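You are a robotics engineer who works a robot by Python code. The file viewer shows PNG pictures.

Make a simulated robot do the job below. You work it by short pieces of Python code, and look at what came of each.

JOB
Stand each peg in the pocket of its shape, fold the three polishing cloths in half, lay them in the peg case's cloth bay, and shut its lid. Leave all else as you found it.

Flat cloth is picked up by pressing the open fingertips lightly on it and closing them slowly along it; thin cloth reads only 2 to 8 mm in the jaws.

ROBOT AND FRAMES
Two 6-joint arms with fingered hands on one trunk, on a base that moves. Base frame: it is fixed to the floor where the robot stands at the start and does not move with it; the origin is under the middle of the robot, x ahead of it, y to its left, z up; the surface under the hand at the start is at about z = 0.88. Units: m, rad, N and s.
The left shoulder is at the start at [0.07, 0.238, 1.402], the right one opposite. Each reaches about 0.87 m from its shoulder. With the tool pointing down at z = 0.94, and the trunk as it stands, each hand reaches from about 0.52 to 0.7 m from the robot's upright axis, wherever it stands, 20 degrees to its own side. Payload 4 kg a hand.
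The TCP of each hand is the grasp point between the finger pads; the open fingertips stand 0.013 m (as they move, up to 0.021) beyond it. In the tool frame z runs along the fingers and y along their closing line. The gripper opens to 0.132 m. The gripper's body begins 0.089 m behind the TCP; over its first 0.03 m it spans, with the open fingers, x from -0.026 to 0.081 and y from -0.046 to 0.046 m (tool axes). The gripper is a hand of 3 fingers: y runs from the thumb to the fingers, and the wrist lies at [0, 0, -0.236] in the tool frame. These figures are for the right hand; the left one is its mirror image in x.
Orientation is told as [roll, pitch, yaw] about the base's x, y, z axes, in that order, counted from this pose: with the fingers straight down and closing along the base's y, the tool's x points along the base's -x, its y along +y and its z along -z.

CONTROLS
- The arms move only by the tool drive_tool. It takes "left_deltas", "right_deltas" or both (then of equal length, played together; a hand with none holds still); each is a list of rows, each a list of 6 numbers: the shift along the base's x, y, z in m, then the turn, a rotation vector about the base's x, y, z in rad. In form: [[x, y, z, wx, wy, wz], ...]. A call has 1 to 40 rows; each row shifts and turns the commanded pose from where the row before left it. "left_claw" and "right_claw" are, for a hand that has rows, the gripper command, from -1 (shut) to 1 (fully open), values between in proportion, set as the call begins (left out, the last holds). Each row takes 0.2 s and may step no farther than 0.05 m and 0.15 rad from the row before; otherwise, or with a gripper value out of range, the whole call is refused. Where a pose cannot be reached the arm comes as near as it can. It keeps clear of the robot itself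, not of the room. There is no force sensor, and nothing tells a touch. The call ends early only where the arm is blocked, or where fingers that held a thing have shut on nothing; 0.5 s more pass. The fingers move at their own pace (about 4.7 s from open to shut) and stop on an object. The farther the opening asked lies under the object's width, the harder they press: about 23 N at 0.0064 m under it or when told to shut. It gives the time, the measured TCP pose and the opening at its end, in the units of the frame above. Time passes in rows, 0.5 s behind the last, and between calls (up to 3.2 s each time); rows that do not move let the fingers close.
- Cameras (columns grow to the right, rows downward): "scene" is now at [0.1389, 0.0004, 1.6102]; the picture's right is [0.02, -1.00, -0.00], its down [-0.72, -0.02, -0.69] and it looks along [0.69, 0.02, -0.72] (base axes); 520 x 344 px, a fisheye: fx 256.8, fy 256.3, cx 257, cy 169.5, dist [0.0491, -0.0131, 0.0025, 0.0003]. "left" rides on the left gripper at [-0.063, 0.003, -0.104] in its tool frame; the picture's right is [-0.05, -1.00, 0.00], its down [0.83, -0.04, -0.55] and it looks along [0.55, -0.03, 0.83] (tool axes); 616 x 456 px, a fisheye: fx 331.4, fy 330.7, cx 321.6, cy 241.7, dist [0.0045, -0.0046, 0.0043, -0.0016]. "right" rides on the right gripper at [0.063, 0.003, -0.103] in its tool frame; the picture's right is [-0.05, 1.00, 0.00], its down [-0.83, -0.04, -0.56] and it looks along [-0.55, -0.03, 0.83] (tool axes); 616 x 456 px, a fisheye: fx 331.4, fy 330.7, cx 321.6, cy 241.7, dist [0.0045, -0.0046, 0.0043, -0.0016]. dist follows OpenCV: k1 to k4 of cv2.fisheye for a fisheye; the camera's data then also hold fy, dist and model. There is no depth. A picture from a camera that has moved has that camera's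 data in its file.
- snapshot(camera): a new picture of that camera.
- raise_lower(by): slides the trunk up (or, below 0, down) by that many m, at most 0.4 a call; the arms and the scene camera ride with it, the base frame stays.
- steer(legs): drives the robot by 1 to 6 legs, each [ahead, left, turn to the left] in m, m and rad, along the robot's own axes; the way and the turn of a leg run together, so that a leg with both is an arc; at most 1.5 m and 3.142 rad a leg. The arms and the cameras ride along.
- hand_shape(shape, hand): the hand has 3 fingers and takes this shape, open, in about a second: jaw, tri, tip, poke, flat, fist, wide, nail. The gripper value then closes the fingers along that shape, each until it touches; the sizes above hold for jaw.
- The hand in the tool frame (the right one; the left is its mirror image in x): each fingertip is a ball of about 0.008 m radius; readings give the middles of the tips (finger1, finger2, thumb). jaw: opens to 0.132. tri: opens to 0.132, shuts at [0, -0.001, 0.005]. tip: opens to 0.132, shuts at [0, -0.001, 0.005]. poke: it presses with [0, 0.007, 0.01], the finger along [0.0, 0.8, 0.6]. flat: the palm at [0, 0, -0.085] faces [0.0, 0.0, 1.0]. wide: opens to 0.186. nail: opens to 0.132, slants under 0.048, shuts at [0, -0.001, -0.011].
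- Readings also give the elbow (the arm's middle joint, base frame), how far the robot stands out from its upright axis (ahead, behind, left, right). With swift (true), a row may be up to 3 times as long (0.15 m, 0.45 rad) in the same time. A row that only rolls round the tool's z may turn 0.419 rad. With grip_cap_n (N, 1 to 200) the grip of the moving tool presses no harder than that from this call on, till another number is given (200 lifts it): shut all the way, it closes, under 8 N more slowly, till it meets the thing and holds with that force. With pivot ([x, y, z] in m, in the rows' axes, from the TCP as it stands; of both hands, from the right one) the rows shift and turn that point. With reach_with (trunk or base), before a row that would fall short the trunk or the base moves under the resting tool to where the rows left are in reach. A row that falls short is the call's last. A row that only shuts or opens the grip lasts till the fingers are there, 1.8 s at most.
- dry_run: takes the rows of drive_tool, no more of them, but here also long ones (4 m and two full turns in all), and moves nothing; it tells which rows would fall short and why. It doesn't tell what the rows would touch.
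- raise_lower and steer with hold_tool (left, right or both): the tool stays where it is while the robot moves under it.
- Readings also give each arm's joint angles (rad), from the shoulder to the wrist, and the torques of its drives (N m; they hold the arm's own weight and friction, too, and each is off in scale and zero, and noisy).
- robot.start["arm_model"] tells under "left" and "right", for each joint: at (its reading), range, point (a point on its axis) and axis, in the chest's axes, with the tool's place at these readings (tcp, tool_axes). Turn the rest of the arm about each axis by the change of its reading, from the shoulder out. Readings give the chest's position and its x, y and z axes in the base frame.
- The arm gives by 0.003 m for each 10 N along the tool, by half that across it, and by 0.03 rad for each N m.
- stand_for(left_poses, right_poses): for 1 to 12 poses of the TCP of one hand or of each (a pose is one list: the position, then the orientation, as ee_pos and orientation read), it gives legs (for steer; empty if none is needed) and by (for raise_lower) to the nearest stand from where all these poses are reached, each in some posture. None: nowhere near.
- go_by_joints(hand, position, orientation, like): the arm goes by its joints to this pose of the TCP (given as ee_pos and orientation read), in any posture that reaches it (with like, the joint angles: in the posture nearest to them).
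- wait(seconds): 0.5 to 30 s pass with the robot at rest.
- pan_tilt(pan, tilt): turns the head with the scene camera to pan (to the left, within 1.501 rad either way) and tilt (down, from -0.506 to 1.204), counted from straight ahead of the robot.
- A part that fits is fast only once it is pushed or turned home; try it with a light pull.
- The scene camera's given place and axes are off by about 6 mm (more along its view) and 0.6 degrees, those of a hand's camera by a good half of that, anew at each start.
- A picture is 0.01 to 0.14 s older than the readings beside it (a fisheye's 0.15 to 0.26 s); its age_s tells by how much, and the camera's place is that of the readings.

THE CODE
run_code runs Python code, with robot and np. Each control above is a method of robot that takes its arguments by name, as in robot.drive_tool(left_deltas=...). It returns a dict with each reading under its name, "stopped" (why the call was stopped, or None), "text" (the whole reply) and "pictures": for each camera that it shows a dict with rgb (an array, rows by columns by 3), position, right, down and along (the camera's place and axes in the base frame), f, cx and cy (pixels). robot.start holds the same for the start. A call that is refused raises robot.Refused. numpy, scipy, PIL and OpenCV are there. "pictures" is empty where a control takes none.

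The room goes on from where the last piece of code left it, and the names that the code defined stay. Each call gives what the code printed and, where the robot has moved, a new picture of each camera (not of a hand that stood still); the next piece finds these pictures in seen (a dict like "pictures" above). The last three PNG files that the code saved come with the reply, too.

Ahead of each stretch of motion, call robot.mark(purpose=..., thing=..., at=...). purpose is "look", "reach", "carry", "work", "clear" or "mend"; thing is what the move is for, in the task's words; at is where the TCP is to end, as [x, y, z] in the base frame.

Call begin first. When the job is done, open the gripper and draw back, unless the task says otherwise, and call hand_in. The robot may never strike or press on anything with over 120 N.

Request:
begin()

```text
The code runs in /workdir/runs/start0.
t: 0.0
left_ee_pos: [0.6066, 0.1309, 0.9863]
left_orientation: [0.0, 0.002, 0.0]
left_opening: 0.132
left_shape: jaw
left_fingertips: [[-0.0115, 0.074, 0.0052], [0.0127, 0.0747, 0.0047], [0.0001, -0.0746, 0.0035]]
left_joint angles: [0.689, -0.218, 0.0, 1.11, -0.171, -1.806, 1.67]
left_joint torques: [11.91, -1.83, 0.18, 4.22, 0.08, -0.08, -0.04]
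left_elbow: [0.292, 0.168, 1.179]
right_ee_pos: [0.4153, -0.339, 1.234]
right_orientation: [0.004, 0.003, -0.003]
right_opening: 0.132
right_shape: jaw
right_fingertips: [[0.0123, 0.0741, 0.0039], [-0.0122, 0.0739, 0.0048], [-0.0001, -0.0752, 0.0034]]
right_joint angles: [-0.244, 2.553, 0.0, 2.119, -0.759, 0.892, 1.951]
right_joint torques: [8.33, 6.56, 0.34, -3.03, 0.1, 0.04, 0.05]
right_elbow: [0.1629, -0.416, 1.653]
trunk travel left (down, up): [-0.847, 0.093]
robot x, y, heading: [-0.0007, 0.0011, -0.003]
stands out: [0.69, 0.24, 0.3, 0.49]
chest position: [0.0038, -0.0012, 1.4011]
chest axes: [[1.0, 0.0, -0.0027], [0.0, 1.0, 0.0009], [0.0027, -0.0009, 1.0]]
head pan, tilt: [0.023, 0.805]
at 0 s; pictures: scene, right, left
```

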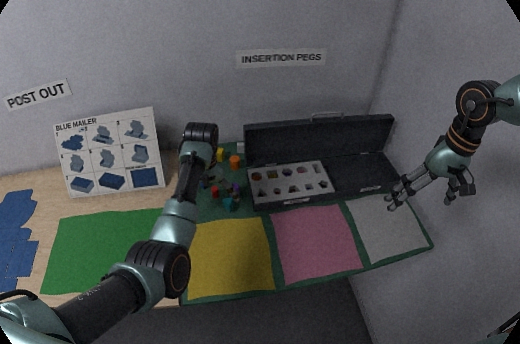

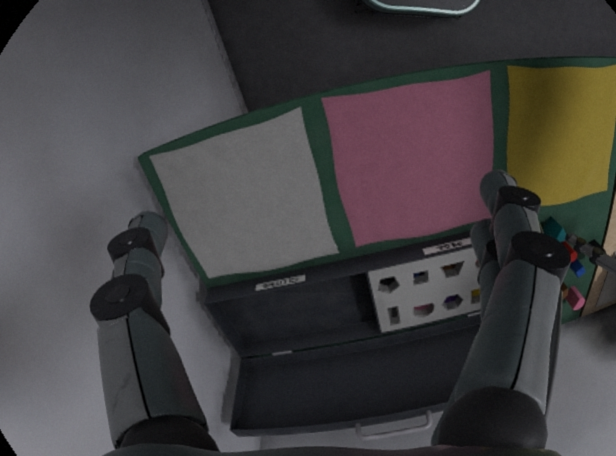

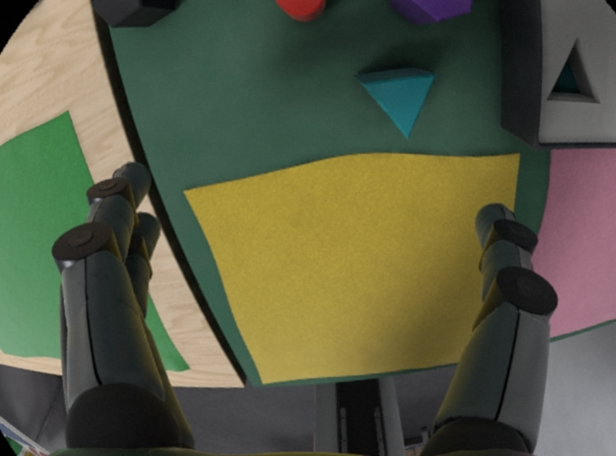

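```python
import numpy as np, cv2, json
from PIL import Image
st=robot.start
print(st.keys())
for k,v in st['pictures'].items():
    print(k,{a:(b if a!='rgb' else b.shape) for a,b in v.items()})
print(st['arm_model'])
def save(img,name,scale=2,box=None):
    a=img
    if box is not None:
        x0,y0,x1,y1=box; a=a[y0:y1,x0:x1]
    a=cv2.resize(a,None,fx=scale,fy=scale,interpolation=cv2.INTER_CUBIC)
    Image.fromarray(a).save(name)
P0=st['pictures']
save(P0['scene']['rgb'],'a.png',3)
save(P0['scene']['rgb'],'b.png',7,(180,110,410,230))
save(P0['right']['rgb'],'c.png',4,(330,180,616,380))
```

```text
dict_keys(['stopped', 'text', 't', 'left_ee_pos', 'left_orientation', 'left_opening', 'left_shape', 'left_fingertips', 'left_joint angles', 'left_joint torques', 'left_elbow', 'right_ee_pos', 'right_orientation', 'right_opening', 'right_shape', 'right_fingertips', 'right_joint angles', 'right_joint torques', 'right_elbow', 'trunk travel left (down, up)', 'robot x, y, heading', 'stands out', 'chest position', 'chest axes', 'head pan, tilt', 'pictures', 'arm_model'])
scene {'position': array([1.3890e-01, 4.0000e-04, 1.6102e+00]), 'right': array([ 2.220e-02, -9.998e-01, -9.000e-04]), 'down': array([-0.7221, -0.0154, -0.6916]), 'along': array([ 0.6914,  0.016 , -0.7223]), 'f': 256.8, 'cx': 257.0, 'cy': 169.5, 'fy': 256.3, 'dist': array([ 0.0491, -0.0131,  0.0025,  0.0003]), 'model': 'fisheye', 'age_s': 0.185, 'rgb': (344, 520, 3)}
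right {'position': array([ 0.3516, -0.3362,  1.3371]), 'right': array([0.0555, 0.9985, 0.0029]), 'down': array([ 0.8316, -0.0478,  0.5532]), 'along': array([ 0.5525, -0.0283, -0.833 ]), 'f': 331.4, 'cx': 321.6, 'cy': 241.7, 'fy': 330.7, 'dist': array([ 0.0045, -0.0046,  0.0043, -0.0016]), 'model': 'fisheye', 'age_s': 0.236, 'rgb': (456, 616, 3)}
left {'position': array([0.6697, 0.1335, 1.0897]), 'right': array([ 5.070e-02, -9.987e-01,  6.000e-04]), 'down': array([-0.8303, -0.0419,  0.5557]), 'along': array([-0.555 , -0.0287, -0.8314]), 'f': 331.4, 'cx': 321.6, 'cy': 241.7, 'fy': 330.7, 'dist': array([ 0.0045, -0.0046,  0.0043, -0.0016]), 'model': 'fisheye', 'age_s': 0.18, 'rgb': (456, 616, 3)}
{'left': {'at': [0.68941, -0.21834, 0.0, 1.11003, -0.17174, -1.80659, 1.66958], 'range': [[-1.15192, 2.96706], [-0.40143, 2.56563], [0.0, 0.0], [0.03491, 2.51327], [-2.86234, 2.86234], [-2.00713, 2.00713], [-3.00197, 3.00197]], 'point': [[0.0662, 0.1691, 0.0005], [0.0662, 0.2389, 0.0004], [0.1261, 0.218, -0.0718], [0.2889, 0.1693, -0.2214], [0.393, 0.1537, -0.226], [0.6003, 0.1331, -0.175], [0.6005, 0.133, -0.23]], 'axis': [[0.0, -1.0, 0.0009], [0.7699, 0.0006, 0.6382], [0.0, 0.0, 0.0], [-0.1383, -0.9761, 0.1676], [-0.9666, 0.0961, -0.2376], [-0.0993, -0.9951, 0.0017], [-0.0039, 0.0021, 1.0]], 'slides': [False, False, False, False, False, False, False], 'tcp': [0.6012, 0.1326, -0.4114], 'tool_axes': [[-1.0, 0.0006, -0.0039], [0.0006, 1.0, -0.0021], [0.0039, -0.0021, -1.0]]}, 'right': {'at': [-0.24417, 2.55307, 0.0, 2.11866, -0.76009, 0.89256, 1.95198], 'range': [[-1.15192, 2.96706], [-0.40143, 2.56563], [0.0, 0.0], [0.03491, 2.51327], [-2.86234, 2.86234], [-2.00713, 2.00713], [-3.00197, 3.00197]], 'point': [[0.0662, -0.1666, 0.0008], [0.0662, -0.2364, 0.0008], [0.0853, -0.2898, 0.0785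], [0.159, -0.4142, 0.2527], [0.2524, -0.3992, 0.2065], [0.408, -0.3373, 0.0725], [0.4081, -0.3372, 0.0175]], 'axis': [[0.0, -1.0, 0.0009], [-0.971, 0.0002, 0.239], [0.0, 0.0, 0.0], [0.1327, 0.8322, 0.5383], [0.7253, 0.2886, -0.625], [-0.3692, 0.9293, 0.0007], [0.0026, 0.0018, -1.0]], 'slides': [False, False, False, False, False, False, False], 'tcp': [0.4086, -0.3369, -0.1639], 'tool_axes': [[-1.0, 0.003, -0.0026], [0.003, 1.0, 0.0018], [0.0026, 0.0018, -1.0]]}}
at 0 s; pictures: a.png, b.png, c.png
```

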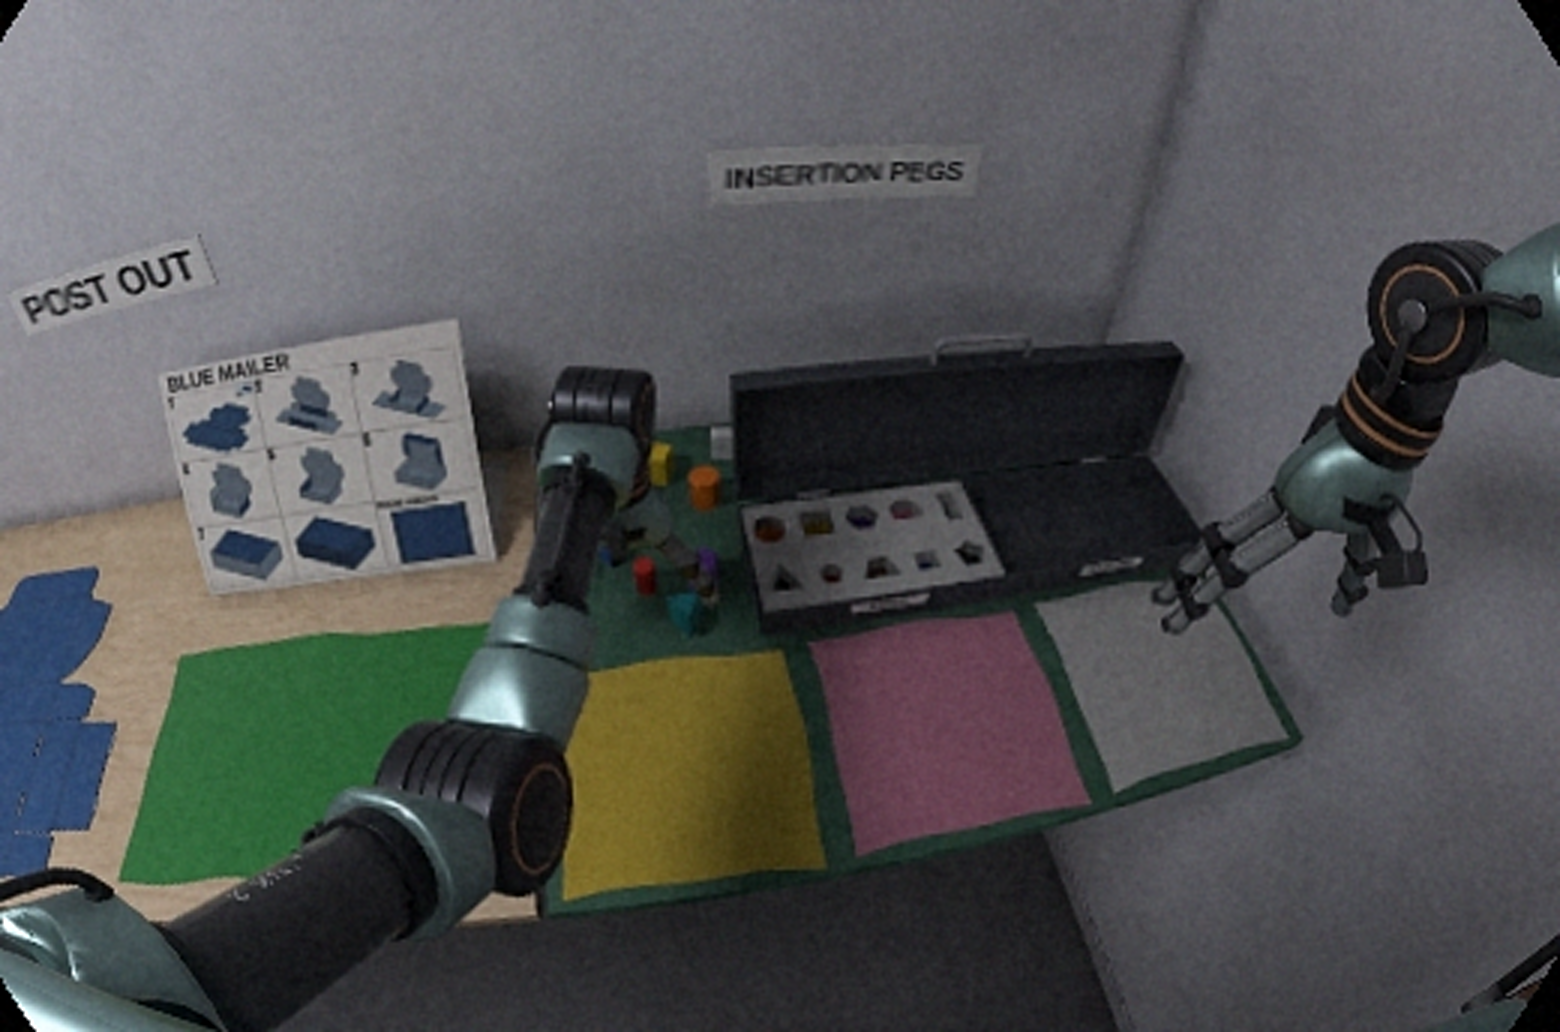

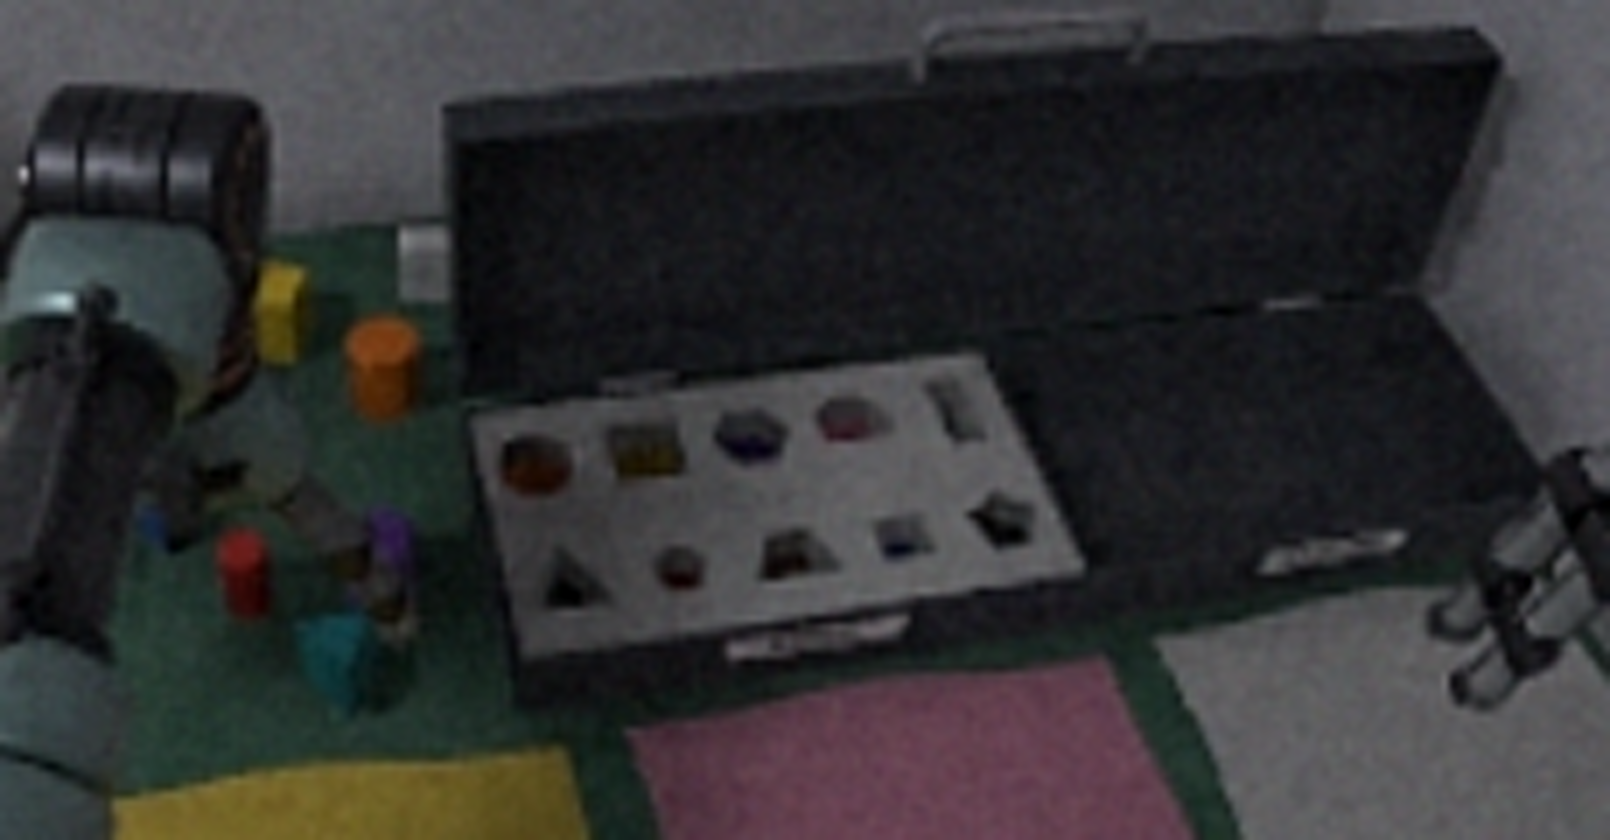

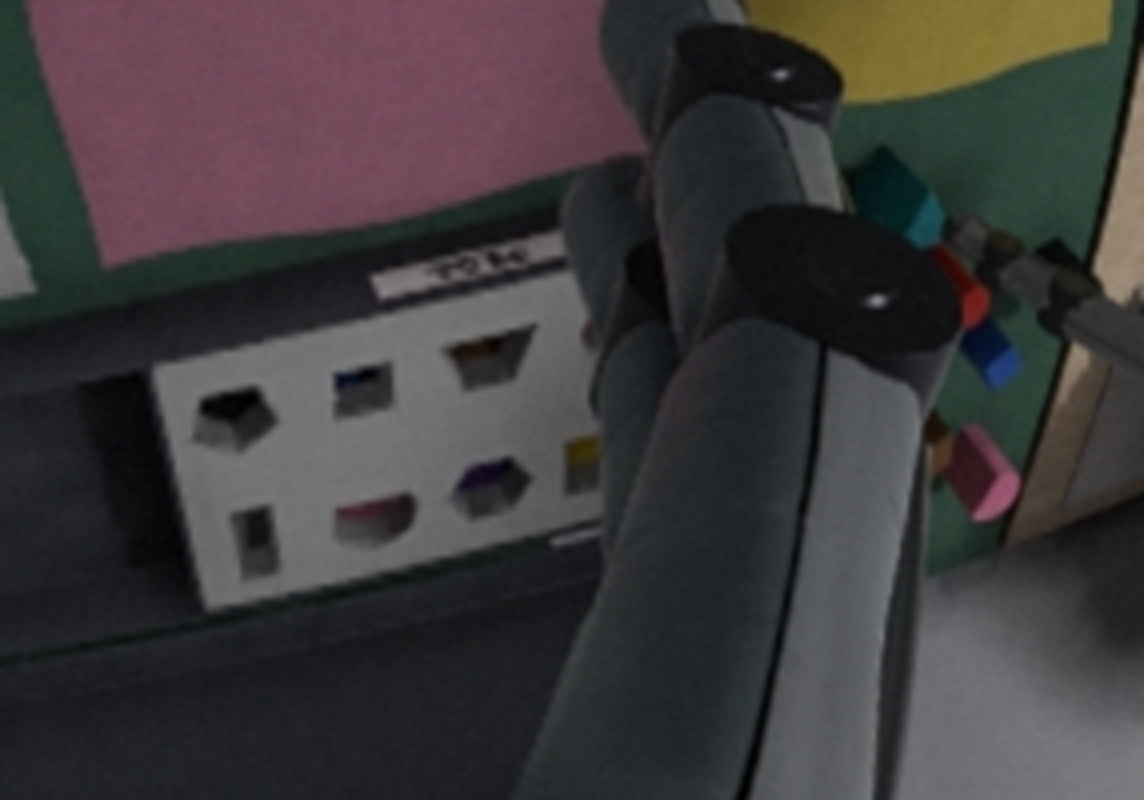

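```python
from scipy.spatial.transform import Rotation as Rot
def camR(c):
    R=np.stack([c['right'],c['down'],c['along']],1).astype(float)
    U,S,Vt=np.linalg.svd(R); return U@Vt
def proj(c,X):
    X=np.asarray(X,float); sh=X.shape[:-1]; X=X.reshape(-1,3)
    q=(X-c['position'])@camR(c)
    r=np.hypot(q[:,0],q[:,1]); th=np.arctan2(r,q[:,2]); k=c['dist']
    td=th*(1+k[0]*th**2+k[1]*th**4+k[2]*th**6+k[3]*th**8)
    s=td/np.maximum(r,1e-12)
    return np.stack([c['f']*q[:,0]*s+c['cx'],c['fy']*q[:,1]*s+c['cy']],1).reshape(sh+(2,))
def ray(c,uv):
    uv=np.asarray(uv,float); sh=uv.shape[:-1]; uv=uv.reshape(-1,2)
    x=(uv[:,0]-c['cx'])/c['f']; y=(uv[:,1]-c['cy'])/c['fy']; td=np.hypot(x,y); k=c['dist']; th=td.copy()
    for i in range(20):
        th=td/(1+k[0]*th**2+k[1]*th**4+k[2]*th**6+k[3]*th**8)
    s=np.sin(th)/np.maximum(td,1e-12)
    d=np.stack([x*s,y*s,np.cos(th)],1)@camR(c).T
    return d.reshape(sh+(3,))
def hit(c,uv,z):
    d=ray(c,uv); t=(z-c['position'][2])/d[...,2]
    return c['position']+d*t[...,None]
def tri(obs):
    A=np.zeros((3,3));b=np.zeros(3)
    for c,uv in obs:
        d=ray(c,uv); M=np.eye(3)-np.outer(d,d); A+=M; b+=M@c['position']
    X=np.linalg.solve(A,b)
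    return X,[np.round(proj(c,X)-np.array(uv),1) for c,uv in obs]
def ortho(c,z,xr,yr,res=0.001,grid=0.05,gain=1.0,gamma=1.0):
    xs=np.arange(xr[1],xr[0],-res); ys=np.arange(yr[1],yr[0],-res)
    X,Y=np.meshgrid(xs,ys,indexing='ij'); Pw=np.stack([X,Y,np.full_like(X,z)],-1)
    uv=proj(c,Pw).astype(np.float32)
    im=cv2.remap(c['rgb'],uv[...,0],uv[...,1],cv2.INTER_CUBIC)
    im=(np.clip((im/255.*gain),0,1)**gamma*255).astype(np.uint8).copy()
    if grid:
        ov=im.copy()
        for x in np.arange(np.ceil(xr[0]/grid)*grid,xr[1],grid):
            r=int(round((xr[1]-x)/res)); cv2.line(ov,(0,r),(im.shape[1],r),(255,255,255),1); cv2.putText(im,'%.2f'%x,(2,r-2),0,0.4,(255,255,0),1);cv2.putText(ov,'%.2f'%x,(2,r-2),0,0.4,(255,255,0),1)
        for y in np.arange(np.ceil(yr[0]/grid)*grid,yr[1],grid):
            q=int(round((yr[1]-y)/res)); cv2.line(ov,(q,0),(q,im.shape[0]),(255,255,255),1); cv2.putText(im,'%.2f'%y,(q+2,12),0,0.4,(255,255,0),1);cv2.putText(ov,'%.2f'%y,(q+2,12),0,0.4,(255,255,0),1)
        im=cv2.addWeighted(im,0.75,ov,0.25,0)
    return im
def sv(im,name): Image.fromarray(im).save(name)
sv(ortho(P0['scene'],0.88,(0.25,1.05),(-0.8,0.6),0.001,gamma=0.7),'a.png')
sv(ortho(P0['right'],0.88,(0.25,1.05),(-0.8,0.6),0.001,gamma=0.7),'b.png')
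sv(ortho(P0['left'],0.88,(0.25,1.05),(-0.8,0.6),0.001,gamma=0.7),'c.png')
```

```text
at 0 s; pictures: a.png, b.png, c.png
```

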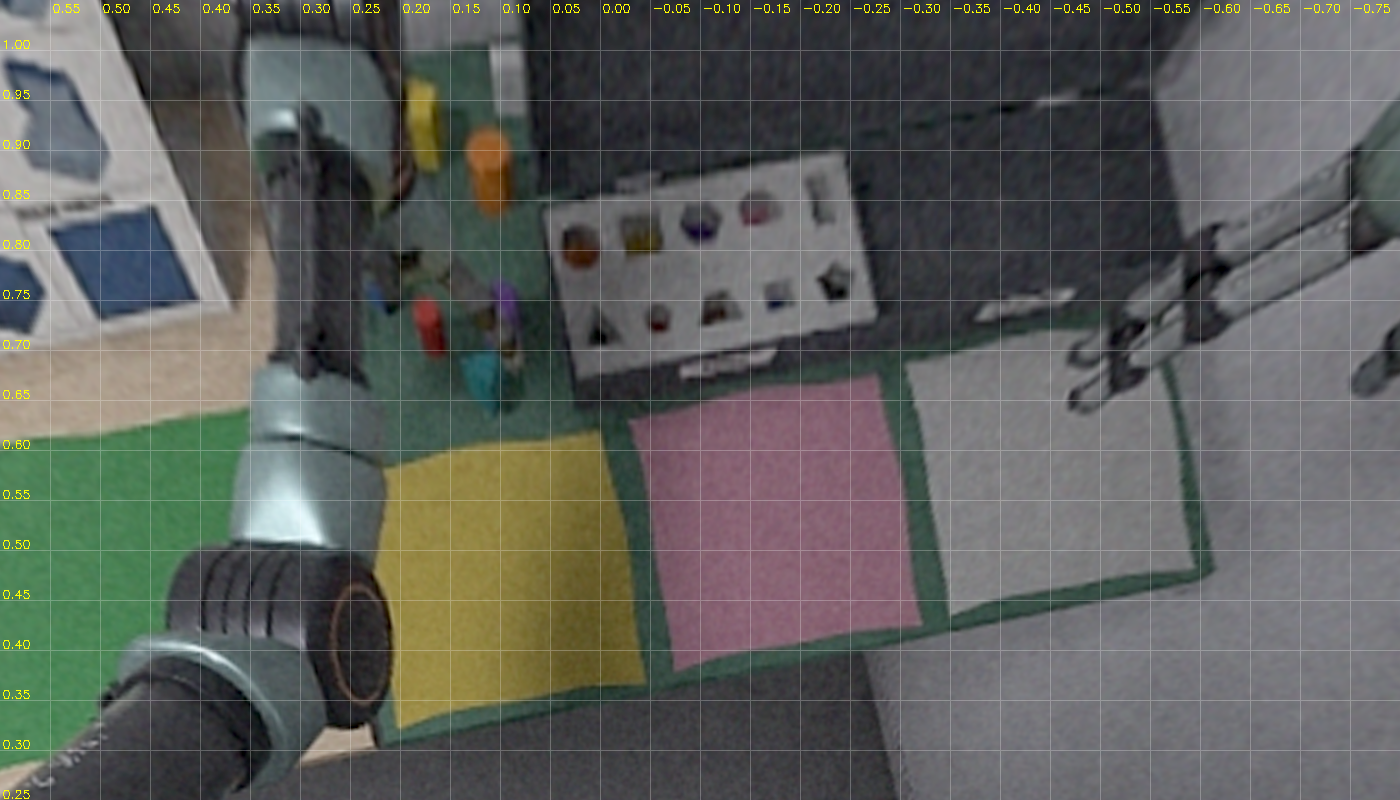

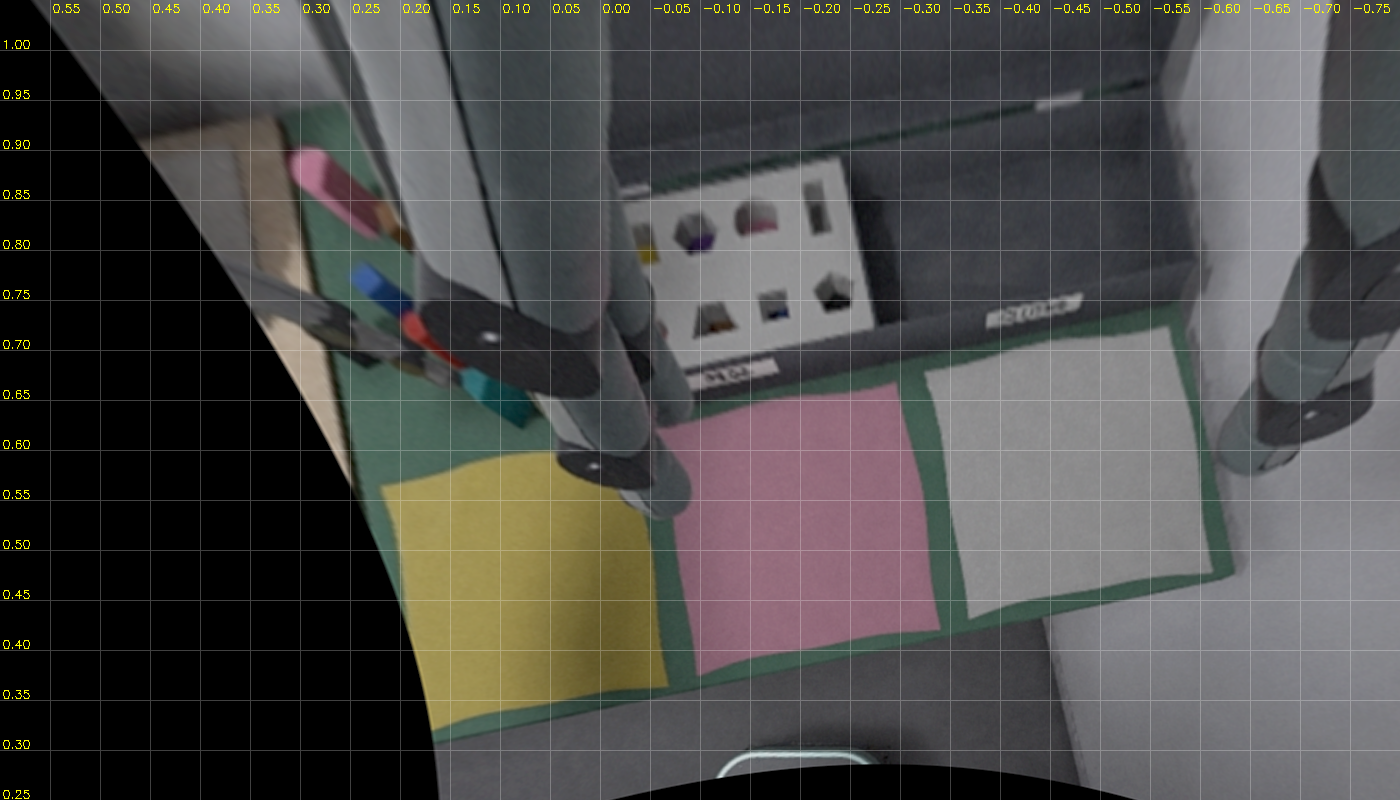

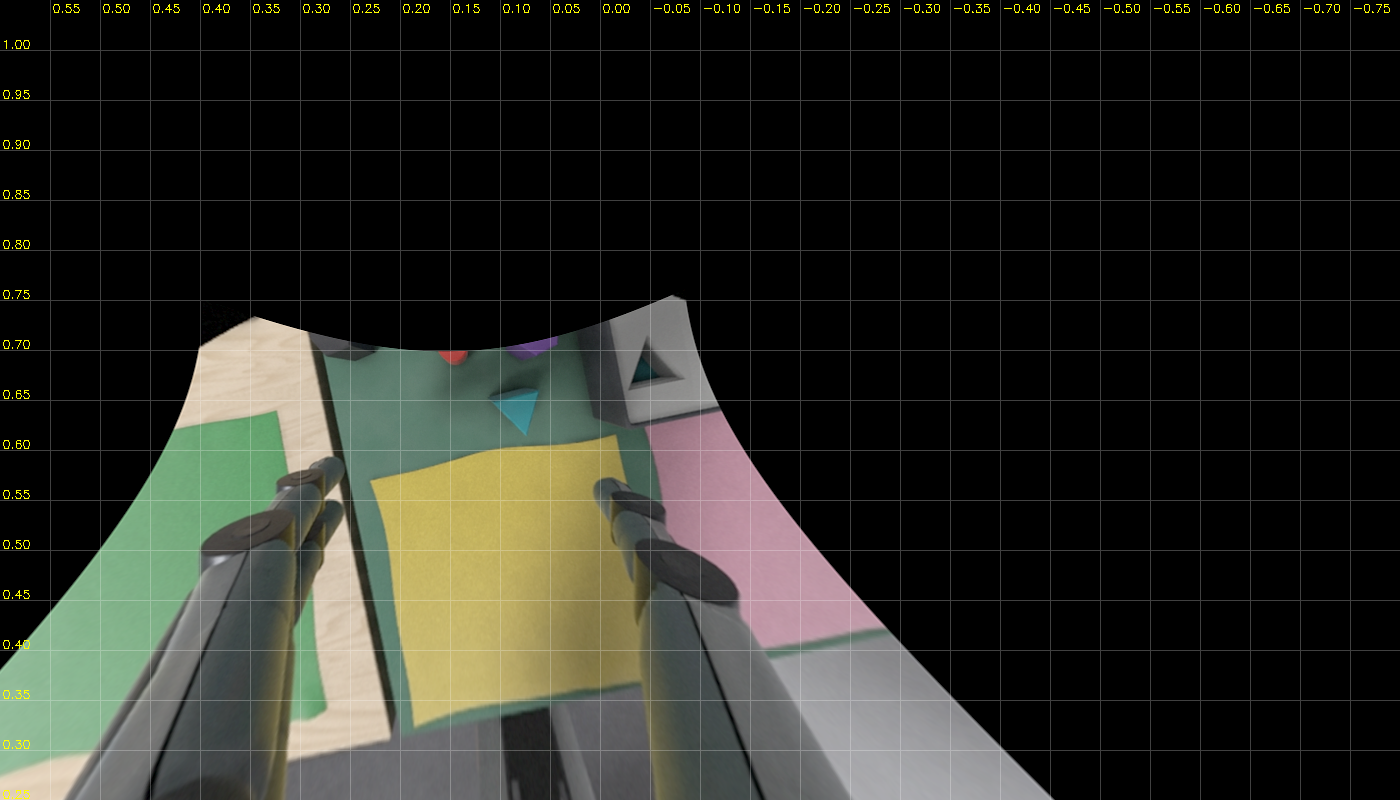

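```python
AM=st['arm_model']
IDX=[0,1,3,4,5,6]
def rotm(ax,a):
    x,y,z=ax;c=np.cos(a);s=np.sin(a);C=1-c
    return np.array([[c+x*x*C,x*y*C-z*s,x*z*C+y*s],[y*x*C+z*s,c+y*y*C,y*z*C-x*s],[z*x*C-y*s,z*y*C+x*s,c+z*z*C]])
MOD={}
for h in AM:
    m=AM[h]; ax=np.array(m['axis']); 
    for i in IDX: ax[i]/=np.linalg.norm(ax[i])
    T=np.array(m['tool_axes']).T; U,S,Vt=np.linalg.svd(T)
    MOD[h]=dict(at=np.array(m['at']),rg=np.array(m['range']),pt=np.array(m['point']),ax=ax,tcp=np.array(m['tcp']),T=U@Vt)
def fk(h,q,full=False):
    m=MOD[h]; R=np.eye(3); t=np.zeros(3); pts=[];axs=[]
    for i in IDX:
        pts.append(R@m['pt'][i]+t); axs.append(R@m['ax'][i])
        Ri=rotm(m['ax'][i],q[i]-m['at'][i]); ti=m['pt'][i]-Ri@m['pt'][i]
        t=R@ti+t; R=R@Ri
    p=R@m['tcp']+t; Rt=R@m['T']
    return (p,Rt,np.array(pts),np.array(axs)) if full else (p,Rt)
def ik(h,p,R,q0,it=60):
    q=np.array(q0,float); m=MOD[h]
    for k in range(it):
        pp,RR,pts,axs=fk(h,q,True)
        e=np.r_[p-pp,0.3*Rot.from_matrix(R@RR.T).as_rotvec()]
        if np.linalg.norm(e)<2e-4: return q,True
        J=np.vstack([np.cross(axs,pp-pts).T,0.3*axs.T])
        dq=J.T@np.linalg.solve(J@J.T+1e-4*np.eye(6),e)
        n=np.abs(dq).max()
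        if n>0.4: dq*=0.4/n
        q[IDX]+=dq
        q=np.clip(q,m['rg'][:,0],m['rg'][:,1])
    return q,False
R0=np.diag([-1.,1,-1])
def Rof(rpy): return Rot.from_euler('xyz',rpy).as_matrix()@R0
def Rz(a): return rotm([0,0,1],a)
def Ryaw(a): return Rz(a)@R0
def margin(h,q):
    rg=MOD[h]['rg']; return min(min(q[i]-rg[i,0],rg[i,1]-q[i]) for i in IDX[:-1])
for h in MOD:
    q=np.array(st[h+'_joint angles']); p,R=fk(h,q); print(h,p+st['chest position'],st[h+'_ee_pos'])
# workspace maps (tool down), in chest frame
def wsmap(h,dz,q0):
    print(h,'tcp below chest',dz)
    ys=np.arange(0.6,-0.61,-0.05)
    print('     ',' '.join('%3d'%round(y*100) for y in ys))
    for x in np.arange(0.75,0.19,-0.05):
        row=[]
        for y in ys:
            q,ok=ik(h,np.array([x,y,-dz]),Ryaw(-np.pi/2 if h=='left' else np.pi/2) if False else Ryaw(0.5 if h=='right' else -0.5),q0,40)
            row.append('%3d'%round(margin(h,q)*100) if ok else '  .')
        print('%.2f '%x,' '.join(row))
qL0=np.array(st['left_joint angles'])
for dz in (0.57,0.48,0.40): wsmap('left',dz,qL0)
print(hit(P0['right'],[[420,13],[365,3],[478,3]],0.25),hit(P0['right'],[[420,13],[365,3],[478,3]],0.1))
```

```text
left [0.60497018 0.13143984 0.98944432] [0.6066, 0.1309, 0.9863]
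right [ 0.41234335 -0.33779473  1.2371849 ] [0.4153, -0.339, 1.234]
left tcp below chest 0.57
       60  55  50  45  40  35  30  25  20  15  10   5   0  -5 -10 -15 -20 -25 -30 -35 -40 -45 -50 -55 -60
0.75    .   .   .   .   .   .   .   .   .   .   .   .   .   .   .   .   .   .   .   .   .   .   .   .   .
0.70    .   .   .   .   .   .   .   .   .   .   .   .   .   .   .   .   .   .   .   .   .   .   .   .   .
0.65    .   .   .   .   .   .   .   .   .   .   .   .   .   .   .   .   .   .   .   .   .   .   .   .   .
0.60    .   .   .   .   .   .  43  42  34  26   .   .   .   .   .   .   .   .   .   .   .   .   .   .   .
0.55    .   .   .  58  63  58  52  42  33  23  15   7   1   .   .   .   .   .   .   .   .   .   .   .   .
0.50    .  49  65  58  53  49  46  43  31  21  10   2   .   .   .   .   .   .   .   .   .   .   .   .   .
0.45   59  66  60  55  49  45  42  40  30  17   5   .   .   .   .   .   .   .   .   .   .   .   .   .   .
0.40   72  67  62  56  50  44  40  38  28  13   .   .   .   .   .   .   .   .   .   .   .   .   .   .   .
0.35   77  74  69  62  54  47  41  39  26   9   .   .   .   .   .   .   .   .   .   .   .   .   .   .   .
0.30   84  77  75  73  62  53  45  42  24   3   .   .   .   .   .   .   .   .   .   .   .   .   .   .   .
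0.25   58  52  51  54  57  53  48  46  21   .   .   .   .   .   .   .   .   .   .   .   .   .   .   .   .
0.20   28  23  25  31  37  43  40  38  19   .   .   .   .   .   .   .   .   .   .   .   .   .   .   .   .
left tcp below chest 0.48
       60  55  50  45  40  35  30  25  20  15  10   5   0  -5 -10 -15 -20 -25 -30 -35 -40 -45 -50 -55 -60
0.75    .   .   .   .   .   .   .   .   .   .   .   .   .   .   .   .   .   .   .   .   .   .   .   .   .
0.70    .   .   .   .   .   .   .   .   .   .   .   .   .   .   .   .   .   .   .   .   .   .   .   .   .
0.65    .   .   .   .   .   .  35  42  34  19   .   .   .   .   .   .   .   .   .   .   .   .   .   .   .
0.60    .   .   .  53  45  40  37  36  33  23  15   7   1   .   .   .   .   .   .   .   .   .   .   .   .
0.55    .  56  45  38  33  29  26  25  25  20  10   1   .   .   .   .   .   .   .   .   .   .   .   .   .
0.50   53  45  38  32  27  22  19  17  18  16   4   .   .   .   .   .   .   .   .   .   .   .   .   .   .
0.45   50  45  39  33  26  19  14  12  13  11   .   .   .   .   .   .   .   .   .   .   .   .   .   .   .
0.40   57  54  48  39  30  20  13  10  11   4   .   .   .   .   .   .   .   .   .   .   .   .   .   .   .
0.35   76  74  67  55  41  26  15  10  12   .   .   .   .   .   .   .   .   .   .   .   .   .   .   .   .
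0.30    .   .   .  53  44  37  21  13  15   .   .   .   .   .   .   .   .   .   .   .   .   .   .   .   .
0.25    .   .   .   .  30  25  20  18   9   .   .   .   .   .   .   .   .   .   .   .   .   .   .   .   .
0.20    .   .   .   .   .  16  11   9   2   .   .   .   .   .   .   .   .   .   .   .   .   .   .   .   .
left tcp below chest 0.4
       60  55  50  45  40  35  30  25  20  15  10   5   0  -5 -10 -15 -20 -25 -30 -35 -40 -45 -50 -55 -60
0.75    .   .   .   .   .   .   .   .   .   .   .   .   .   .   .   .   .   .   .   .   .   .   .   .   .
0.70    .   .   .   .   .   .   .   .   .   .   .   .   .   .   .   .   .   .   .   .   .   .   .   .   .
0.65    .   .   .   .  42  35  31  29  30  25  16   9   .   .   .   .   .   .   .   .   .   .   .   .   .
0.60    .   .  36  27  21  17  14  13  13  15  12   3   .   .   .   .   .   .   .   .   .   .   .   .   .
0.55   42  30  23  17  11   6   3   2   2   5   6   .   .   .   .   .   .   .   .   .   .   .   .   .   .
0.50   32  25  19  13   6   0   .   .   .   .   .   .   .   .   .   .   .   .   .   .   .   .   .   .   .
0.45   34  30  24  16   7   .   .   .   .   .   .   .   .   .   .   .   .   .   .   .   .   .   .   .   .
0.40   52  50  43  31  16   2   .   .   .   .   .   .   .   .   .   .   .   .   .   .   .   .   .   .   .
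0.35    .   .   .  50  40  14   .   .   .   .   .   .   .   .   .   .   .   .   .   .   .   .   .   .   .
0.30    .   .   .   .   .  19   2   .   .   .   .   .   .   .   .   .   .   .   .   .   .   .   .   .   .
0.25    .   .   .   .   .   .   0   .   .   .   .   .   .   .   .   .   .   .   .   .   .   .   .   .   .
0.20    .   .   .   .   .   .   .   .   .   .   .   .   .   .   .   .   .   .   .   .   .   .   .   .   .
[[ 0.23440983 -0.01950281  0.25      ]
 [ 0.20817564 -0.19287825  0.25      ]
 [ 0.17564798  0.18262827  0.25      ]] [[ 0.21823972  0.02419564  0.1       ]
 [ 0.18838569 -0.17310246  0.1       ]
 [ 0.15136981  0.25421712  0.1       ]]
at 0 s; pictures: none, as the robot has not moved
```

```python
def crop(c,box,scale,gamma=0.7,step=10):
    x0,y0,x1,y1=box
    a=c['rgb'][y0:y1,x0:x1]
    a=cv2.resize(a,None,fx=scale,fy=scale,interpolation=cv2.INTER_CUBIC)
    a=((a/255.)**gamma*255).astype(np.uint8).copy()
    if step:
        for x in range(int(np.ceil(x0/step))*step,x1,step):
            X=int((x-x0+0.5)*scale); cv2.line(a,(X,0),(X,6),(255,255,0),1); cv2.putText(a,str(x),(X-10,18),0,0.35,(255,255,0),1)
        for y in range(int(np.ceil(y0/step))*step,y1,step):
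            Y=int((y-y0+0.5)*scale); cv2.line(a,(0,Y),(6,Y),(255,255,0),1); cv2.putText(a,str(y),(8,Y+4),0,0.35,(255,255,0),1)
    return a
sv(crop(P0['left'],(180,340,480,456),5),'a.png')
sv(crop(P0['right'],(300,0,616,110),4),'b.png')
c=P0['left']
for uv in [(360,385),(360,420),(361,450),(315,420),(400,420),(337,420),(382,420)]:
    d=ray(c,uv); t=-c['position'][1]/d[1]; print(uv,np.round(c['position']+t*d,3))
```

```text
(360, 385) [-0.055  0.     0.645]
(360, 420) [-0.095  0.     0.726]
(361, 450) [-0.112  0.     0.802]
(315, 420) [-3.768  0.    -1.016]
(400, 420) [0.235 0.    0.886]
(337, 420) [-0.661  0.     0.456]
(382, 420) [0.129 0.    0.834]
at 0 s; pictures: a.png, b.png
```

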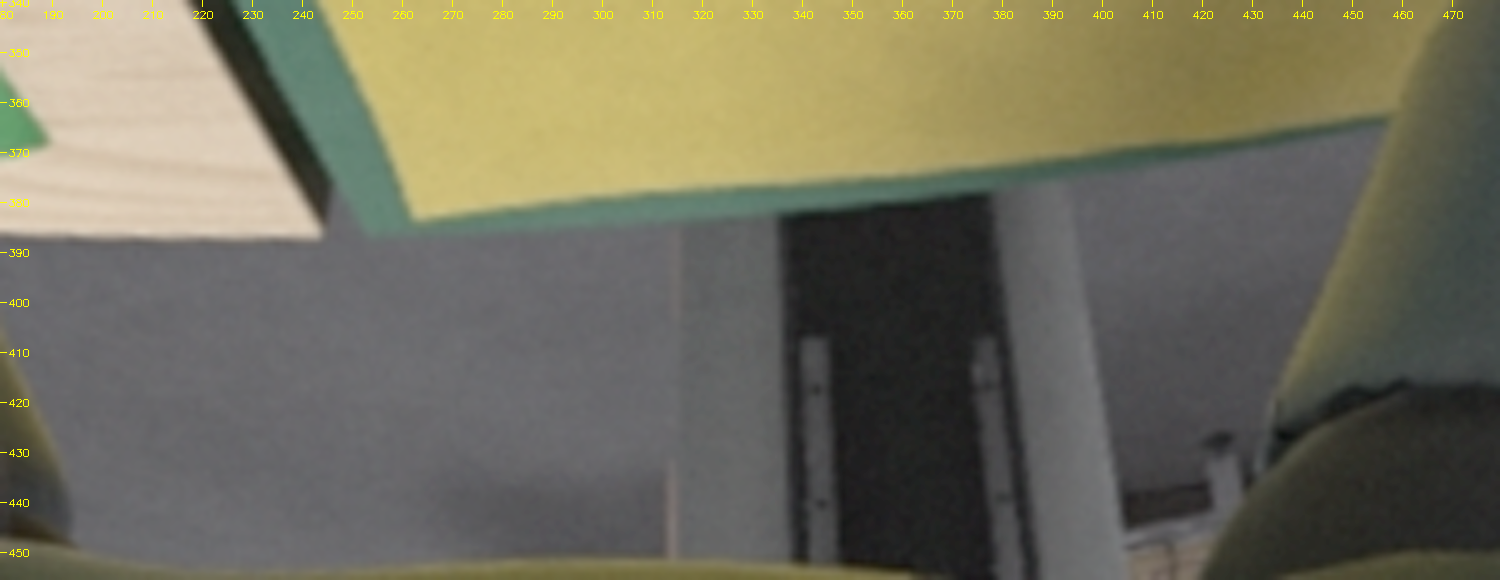

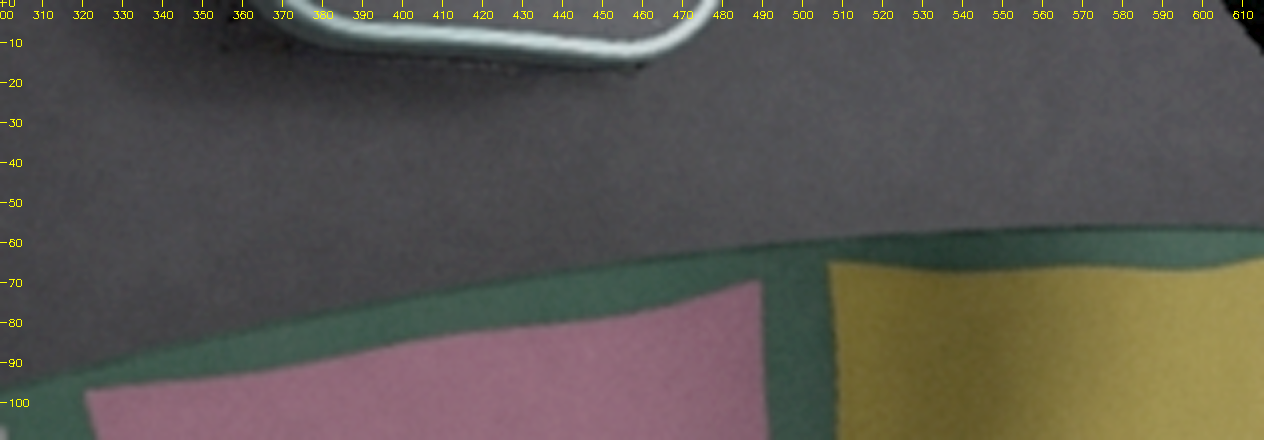

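```python
def shoulder_sols(h,p,R):
    # all IK solutions from several seeds
    sols=[]
    for q0 in SEEDS[h]:
        q,ok=ik(h,p,R,q0,60)
        if ok and not any(np.abs(q-s).max()<0.05 for s in sols): sols.append(q)
    return sols
SEEDS={'right':[np.array([a,b,0,c,d,e,f]) for (a,b,c) in [(0.7,0.2,1.1),(-0.2,2.3,1.8)] for (d,e) in [(0,1.5),(0,-1.5),(2.5,1.5),(-2.5,1.5),(2.5,-1.5),(-2.5,-1.5)] for f in (-1.5,1.5)]}
SEEDS['left']=SEEDS['right']
for s in shoulder_sols('right',np.array([0.55,-0.3,-0.48]),Ryaw(0)): print(np.round(s,2))
print()
for s in shoulder_sols('right',np.array([0.45,-0.5,-0.48]),Ryaw(0)): print(np.round(s,2))
print()
for s in shoulder_sols('left',np.array([0.55,0.3,-0.48]),Ryaw(0)): print(np.round(s,2))
```

```text
[ 0.46  0.14  0.    1.28  0.13 -1.75 -1.61]

[ 0.17  0.71  0.    1.4  -2.45  1.61  1.46]
[ 0.17  0.71  0.    1.4   0.7  -1.61 -1.68]

[ 0.46  0.14  0.    1.28  0.13 -1.75  1.53]
at 0 s; pictures: none, as the robot has not moved
```

```python
pegs0={'teal':(0.648,0.10),'purple':(0.705,0.09),'red':(0.70,0.16),'black':(0.70,0.235),'blue':(0.745,0.2),'brown':(0.81,0.18),'pink':(0.825,0.225),'orange':(0.855,0.105),'yellow':(0.895,0.175),'white':(0.945,0.085)}
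pk0=[(0.69,0.0),(0.735,-0.225),(0.77,0.02),(0.815,-0.21)]
qR0=np.array([0.46,0.14,0,1.28,0.13,-1.75,-1.0])
def evalstand(bx,by,th,cz,verbose=False):
    worst=9;res=[]
    for n,(x,y) in list(pegs0.items())+[('pk%d'%i,p) for i,p in enumerate(pk0)]:
        for z in ((0.915,1.0) if not n.startswith('pk') else (0.94,1.0)):
            p=Rz(-th)@np.array([x-bx,y-by,z-cz])
            q,ok=ik('right',p,Ryaw(0.6),qR0,30)
            m=min(margin('right',q),q[3]-0.35) if ok else -1
            res.append((n,z,round(m,2),np.round(q,2)))
            worst=min(worst,m)
            if worst<0 and not verbose: return worst
    if verbose:
        for r in res: print(r)
    return worst
out=[]
ud=np.array([np.cos(0.199),np.sin(0.199)]); vd=np.array([-ud[1],ud[0]])
import time;t0=time.time()
for th in (0.2,0.4,0.6,0.8):
  for u in (0.22,0.26,0.30,0.34):
    for v in (0.0,0.05,0.1,0.15,0.2,0.25):
      for cz in (1.40,1.45,1.49):
        b=u*ud+v*vd
        w=evalstand(b[0],b[1],th,cz)
        if w>0: out.append((round(w,2),th,u,v,cz))
out.sort(reverse=True); print(time.time()-t0)
for o in out[:40]: print(o)
```

```text
3.4095757007598877
at 0 s; pictures: none, as the robot has not moved
```

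```python
def wsmap2(h,dz,q0,yaw):
    print(h,'tcp below chest',dz)
    ys=np.arange(0.1,-0.86,-0.05)
    print('     ',' '.join('%3d'%round(y*100) for y in ys))
    for x in np.arange(0.70,0.04,-0.05):
        row=[]
        for y in ys:
            q,ok=ik(h,np.array([x,y,-dz]),Ryaw(yaw),q0,60)
            row.append('%3d'%round(min(margin(h,q),q[3]-0.2)*100) if ok else '  .')
        print('%.2f '%x,' '.join(row))
for dz in (0.57,0.52,0.48,0.44,0.40): wsmap2('right',dz,qR0,1.0)
b=0.3*ud+0.15*vd
evalstand(b[0],b[1],0.4,1.45,True)
```

```text
18   8   .   .   .   .   .   .   .   .
0.10    .   .   .   .   .   .  14  15  13   8   .   .   .   .   .   .   .   .   .   .
0.05    .   .   .   .   .   .   .   0   .   .   .   .   .   .   .   .   .   .   .   .
right tcp below chest 0.52
       10   5   0  -5 -10 -15 -20 -25 -30 -35 -40 -45 -50 -55 -60 -65 -70 -75 -80 -85
0.70    .   .   .   .   .   .   .   .   .   .   .   .   .   .   .   .   .   .   .   .
0.65    .   .   .   .   .   .   .   .   .   .   .   .   .   .   .   .   .   .   .   .
0.60    .   .   .   9  17  25  34  43  52  53  38   .   .   .   .   .   .   .   .   .
0.55    .   .   .   4  12  22  32  37  38  41  45  51  48   .   .   .   .   .   .   .
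0.50    .   .   .   .   7  19  30  29  31  34  38  43  49  57   .   .   .   .   .   .
0.45    .   .   .   .   1  14  25  25  27  31  36  42  48  54   .   .   .   .   .   .
0.40    .   .   .   .   .   9  23  23  25  31  39  46  53  59  62   .   .   .   .   .
0.35    .   .   .   .   .   3  24  23  27  35  46  57  66  72  74  73   .   .   .   .
0.30    .   .   .   .   .   .  21  26  32  44  55  64  62  61  67  80   .   .   .   .
0.25    .   .   .   .   .   .  17  30  32  37  44  36   .   .   .   .   .   .   .   .
0.20    .   .   .   .   .   .  13  21  24  28  19   .   .   .   .   .   .   .   .   .
0.15    .   .   .   .   .   .   9  15  17  12   .   .   .   .   .   .   .   .   .   .
0.10    .   .   .   .   .   .   6   8   3   .   .   .   .   .   .   .   .   .   .   .
0.05    .   .   .   .   .   .   .   .   .   .   .   .   .   .   .   .   .   .   .   .
right tcp below chest 0.48
       10   5   0  -5 -10 -15 -20 -25 -30 -35 -40 -45 -50 -55 -60 -65 -70 -75 -80 -85
0.70    .   .   .   .   .   .   .   .   .   .   .   .   .   .   .   .   .   .   .   .
0.65    .   .   .   .   .   6  24  26  18   .   .   .   .   .   .   .   .   .   .   .
0.60    .   .   1   7  15  24  33  36  38  41  46  41   .   .   .   .   .   .   .   .
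0.55    .   .   .   1  10  21  25  25  26  29  33  39  46   .   .   .   .   .   .   .
0.50    .   .   .   .   4  17  18  17  19  22  27  33  39  45   .   .   .   .   .   .
0.45    .   .   .   .   .  12  13  12  15  20  26  33  40  45  50   .   .   .   .   .
0.40    .   .   .   .   .   5  11  10  14  21  30  40  48  54  57   .   .   .   .   .
0.35    .   .   .   .   .   .  12  10  16  27  41  56  68  75  76  72   .   .   .   .
0.30    .   .   .   .   .   .  15  13  21  37  44  54   .   .   .  55   .   .   .   .
0.25    .   .   .   .   .   .  11  18  21  26  28   .   .   .   .   .   .   .   .   .
0.20    .   .   .   .   .   .   4   9  11  16   .   .   .   .   .   .   .   .   .   .
0.15    .   .   .   .   .   .   .   2   4   .   .   .   .   .   .   .   .   .   .   .
0.10    .   .   .   .   .   .   .   .   .   .   .   .   .   .   .   .   .   .   .   .
0.05    .   .   .   .   .   .   .   .   .   .   .   .   .   .   .   .   .   .   .   .
right tcp below chest 0.44
       10   5   0  -5 -10 -15 -20 -25 -30 -35 -40 -45 -50 -55 -60 -65 -70 -75 -80 -85
0.70    .   .   .   .   .   .   .   .   .   .   .   .   .   .   .   .   .   .   .   .
0.65    .   .   .   .  18  26  34  42  44  35   .   .   .   .   .   .   .   .   .   .
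0.60    .   .   .   5  13  23  24  24  25  28  33  39  33   .   .   .   .   .   .   .
0.55    .   .   .   .   8  16  13  13  14  17  22  27  34  42   .   .   .   .   .   .
0.50    .   .   .   .   1   9   6   5   7  11  17  23  29  35   .   .   .   .   .   .
0.45    .   .   .   .   .   5   1   0   3   9  17  25  32  38  42   .   .   .   .   .
0.40    .   .   .   .   .   1   .   .   2  11  23  35  45  51  53  53   .   .   .   .
0.35    .   .   .   .   .   .   .   .   4  20  40  58  69  66  72  76   .   .   .   .
0.30    .   .   .   .   .   .   3   .  12  27  35   .   .   .   .   .   .   .   .   .
0.25    .   .   .   .   .   .   3   5  10  15   .   .   .   .   .   .   .   .   .   .
0.20    .   .   .   .   .   .   .   .   .   .   .   .   .   .   .   .   .   .   .   .
0.15    .   .   .   .   .   .   .   .   .   .   .   .   .   .   .   .   .   .   .   .
0.10    .   .   .   .   .   .   .   .   .   .   .   .   .   .   .   .   .   .   .   .
0.05    .   .   .   .   .   .   .   .   .   .   .   .   .   .   .   .   .   .   .   .
right tcp below chest 0.4
       10   5   0  -5 -10 -15 -20 -25 -30 -35 -40 -45 -50 -55 -60 -65 -70 -75 -80 -85
0.70    .   .   .   .   .   .   .   .   .   .   .   .   .   .   .   .   .   .   .   .
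0.65    .   .   .  10  17  25  30  29  31  35  36   .   .   .   .   .   .   .   .   .
0.60    .   .   .   3  12  15  13  13  14  17  21  28  36   .   .   .   .   .   .   .
0.55    .   .   .   .   6   5   2   2   4   7  11  17  23  31   .   .   .   .   .   .
0.50    .   .   .   .   .   .   .   .   .   1   7  13  20  26  32   .   .   .   .   .
0.45    .   .   .   .   .   .   .   .   .   .   8  17  25  31  35   .   .   .   .   .
0.40    .   .   .   .   .   .   .   .   .   2  17  32  44  51  52  49   .   .   .   .
0.35    .   .   .   .   .   .   .   .   .  15  41  50   .   .   .   .  67   .   .   .
0.30    .   .   .   .   .   .   .   .   4  19   .   .   .   .   .   .   .   .   .   .
0.25    .   .   .   .   .   .   .   .   0   .   .   .   .   .   .   .   .   .   .   .
0.20    .   .   .   .   .   .   .   .   .   .   .   .   .   .   .   .   .   .   .   .
0.15    .   .   .   .   .   .   .   .   .   .   .   .   .   .   .   .   .   .   .   .
0.10    .   .   .   .   .   .   .   .   .   .   .   .   .   .   .   .   .   .   .   .
0.05    .   .   .   .   .   .   .   .   .   .   .   .   .   .   .   .   .   .   .   .
('teal', 0.915, np.float64(0.3), array([-0.32,  0.05,  0.  ,  2.03,  0.05, -1.71, -2.15]))
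('teal', 1.0, np.float64(0.01), array([-0.27,  0.08,  0.  ,  2.26,  0.08, -1.99, -2.12]))
('purple', 0.915, np.float64(0.29), array([-0.17,  0.17,  0.  ,  1.89,  0.17, -1.72, -2.12]))
('purple', 1.0, np.float64(0.03), array([-0.11,  0.23,  0.  ,  2.11,  0.25, -1.98, -2.04]))
('red', 0.915, np.float64(0.27), array([-0.09, -0.09,  0.  ,  1.82, -0.09, -1.73, -2.19]))
('red', 1.0, np.float64(0.0), array([-0.04, -0.12,  0.  ,  2.04, -0.13, -2.  , -2.23]))
('black', 0.915, np.float64(0.1), array([-0.01, -0.3 ,  0.  ,  1.69, -0.3 , -1.68, -2.21]))
('black', 1.0, np.float64(0.01), array([ 0.03, -0.39,  0.  ,  1.9 , -0.41, -1.92, -2.3 ]))
('blue', 0.915, np.float64(0.27), array([ 0.08, -0.13,  0.  ,  1.62, -0.13, -1.71, -2.18]))
('blue', 1.0, np.float64(0.04), array([ 0.13, -0.16,  0.  ,  1.84, -0.18, -1.97, -2.22]))
('brown', 0.915, np.float64(0.33), array([ 0.25,  0.  ,  0.  ,  1.42,  0.  , -1.68, -2.17]))
('brown', 1.0, np.float64(0.07), array([ 0.29,  0.  ,  0.  ,  1.64,  0.  , -1.93, -2.17]))
('pink', 0.915, np.float64(0.32), array([ 0.36, -0.08,  0.  ,  1.27, -0.07, -1.63, -2.15]))
('pink', 1.0, np.float64(0.12), array([ 0.38, -0.1 ,  0.  ,  1.5 , -0.09, -1.89, -2.16]))
('orange', 0.915, np.float64(0.37), array([ 0.3 ,  0.21,  0.  ,  1.33,  0.2 , -1.64, -2.22]))
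('orange', 1.0, np.float64(0.12), array([ 0.33,  0.25,  0.  ,  1.55,  0.25, -1.89, -2.17]))
('yellow', 0.915, np.float64(0.47), array([ 0.53,  0.07,  0.  ,  1.01,  0.06, -1.54, -2.21]))
('yellow', 1.0, np.float64(0.2), array([ 0.53,  0.09,  0.  ,  1.27,  0.08, -1.81, -2.2 ]))
('white', 0.915, np.float64(0.43), array([ 0.64,  0.25,  0.  ,  0.78,  0.2 , -1.45, -2.35]))
('white', 1.0, np.float64(0.28), array([ 0.61,  0.29,  0.  ,  1.1 ,  0.24, -1.73, -2.3 ]))
('pk0', 0.94, np.float64(0.41), array([-0.36,  0.61,  0.  ,  2.03,  0.57, -1.59, -1.92]))
('pk0', 1.0, np.float64(0.33), array([-0.37,  0.81,  0.  ,  2.18,  0.75, -1.65, -1.74]))
('pk1', 0.94, -1, array([-0.87,  1.49,  0.  ,  1.6 ,  1.46, -0.71, -2.13]))
('pk1', 1.0, -1, array([-0.77,  1.46,  0.  ,  1.77,  1.35, -0.84, -1.97]))
('pk2', 0.94, np.float64(0.32), array([-0.07,  0.48,  0.  ,  1.78,  0.49, -1.69, -2.07]))
('pk2', 1.0, np.float64(0.19), array([-0.05,  0.58,  0.  ,  1.93,  0.61, -1.82, -1.97]))
('pk3', 0.94, np.float64(0.76), array([-0.22,  1.05,  0.  ,  1.36,  1.1 , -1.25, -2.37]))
('pk3', 1.0, np.float64(0.72), array([-0.43,  1.36,  0.  ,  1.51,  1.39, -1.13, -2.24]))
at 0 s; pictures: none, as the robot has not moved
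```

```python
def evalstand(bx,by,th,cz,verbose=False):
    worst=9;res=[]
    for n,(x,y) in [('pk%d'%i,p) for i,p in enumerate(pk0)]+list(pegs0.items())[::-1]:
        for z in ((0.915,0.99) if not n.startswith('pk') else (0.94,0.99)):
            p=Rz(-th)@np.array([x-bx,y-by,z-cz])
            q,ok=ik('right',p,Ryaw(1.0),qR0,30)
            m=min(margin('right',q),q[3]-0.35,1.35-q[1]) if ok else -1
            res.append((n,z,round(m,2),np.round(q,2)))
            worst=min(worst,m)
            if worst<0 and not verbose: return worst
    if verbose:
        for r in res: print(r)
    return worst
out=[]
t0=time.time()
for th in (-0.4,-0.3,-0.2,-0.1,0,0.1,0.2,0.3,0.4):
  for u in (0.22,0.25,0.28,0.31,0.34):
    for v in (0.05,0.08,0.11,0.14,0.17,0.2,0.23,0.26,0.3):
      for cz in (1.43,1.46,1.49):
        b=u*ud+v*vd
        w=evalstand(b[0],b[1],th,cz)
        if w>0: out.append((round(float(w),2),th,u,v,cz))
out.sort(reverse=True); print(time.time()-t0)
for o in out[:50]: print(o)
```

```text
11.59870719909668
at 0 s; pictures: none, as the robot has not moved
```

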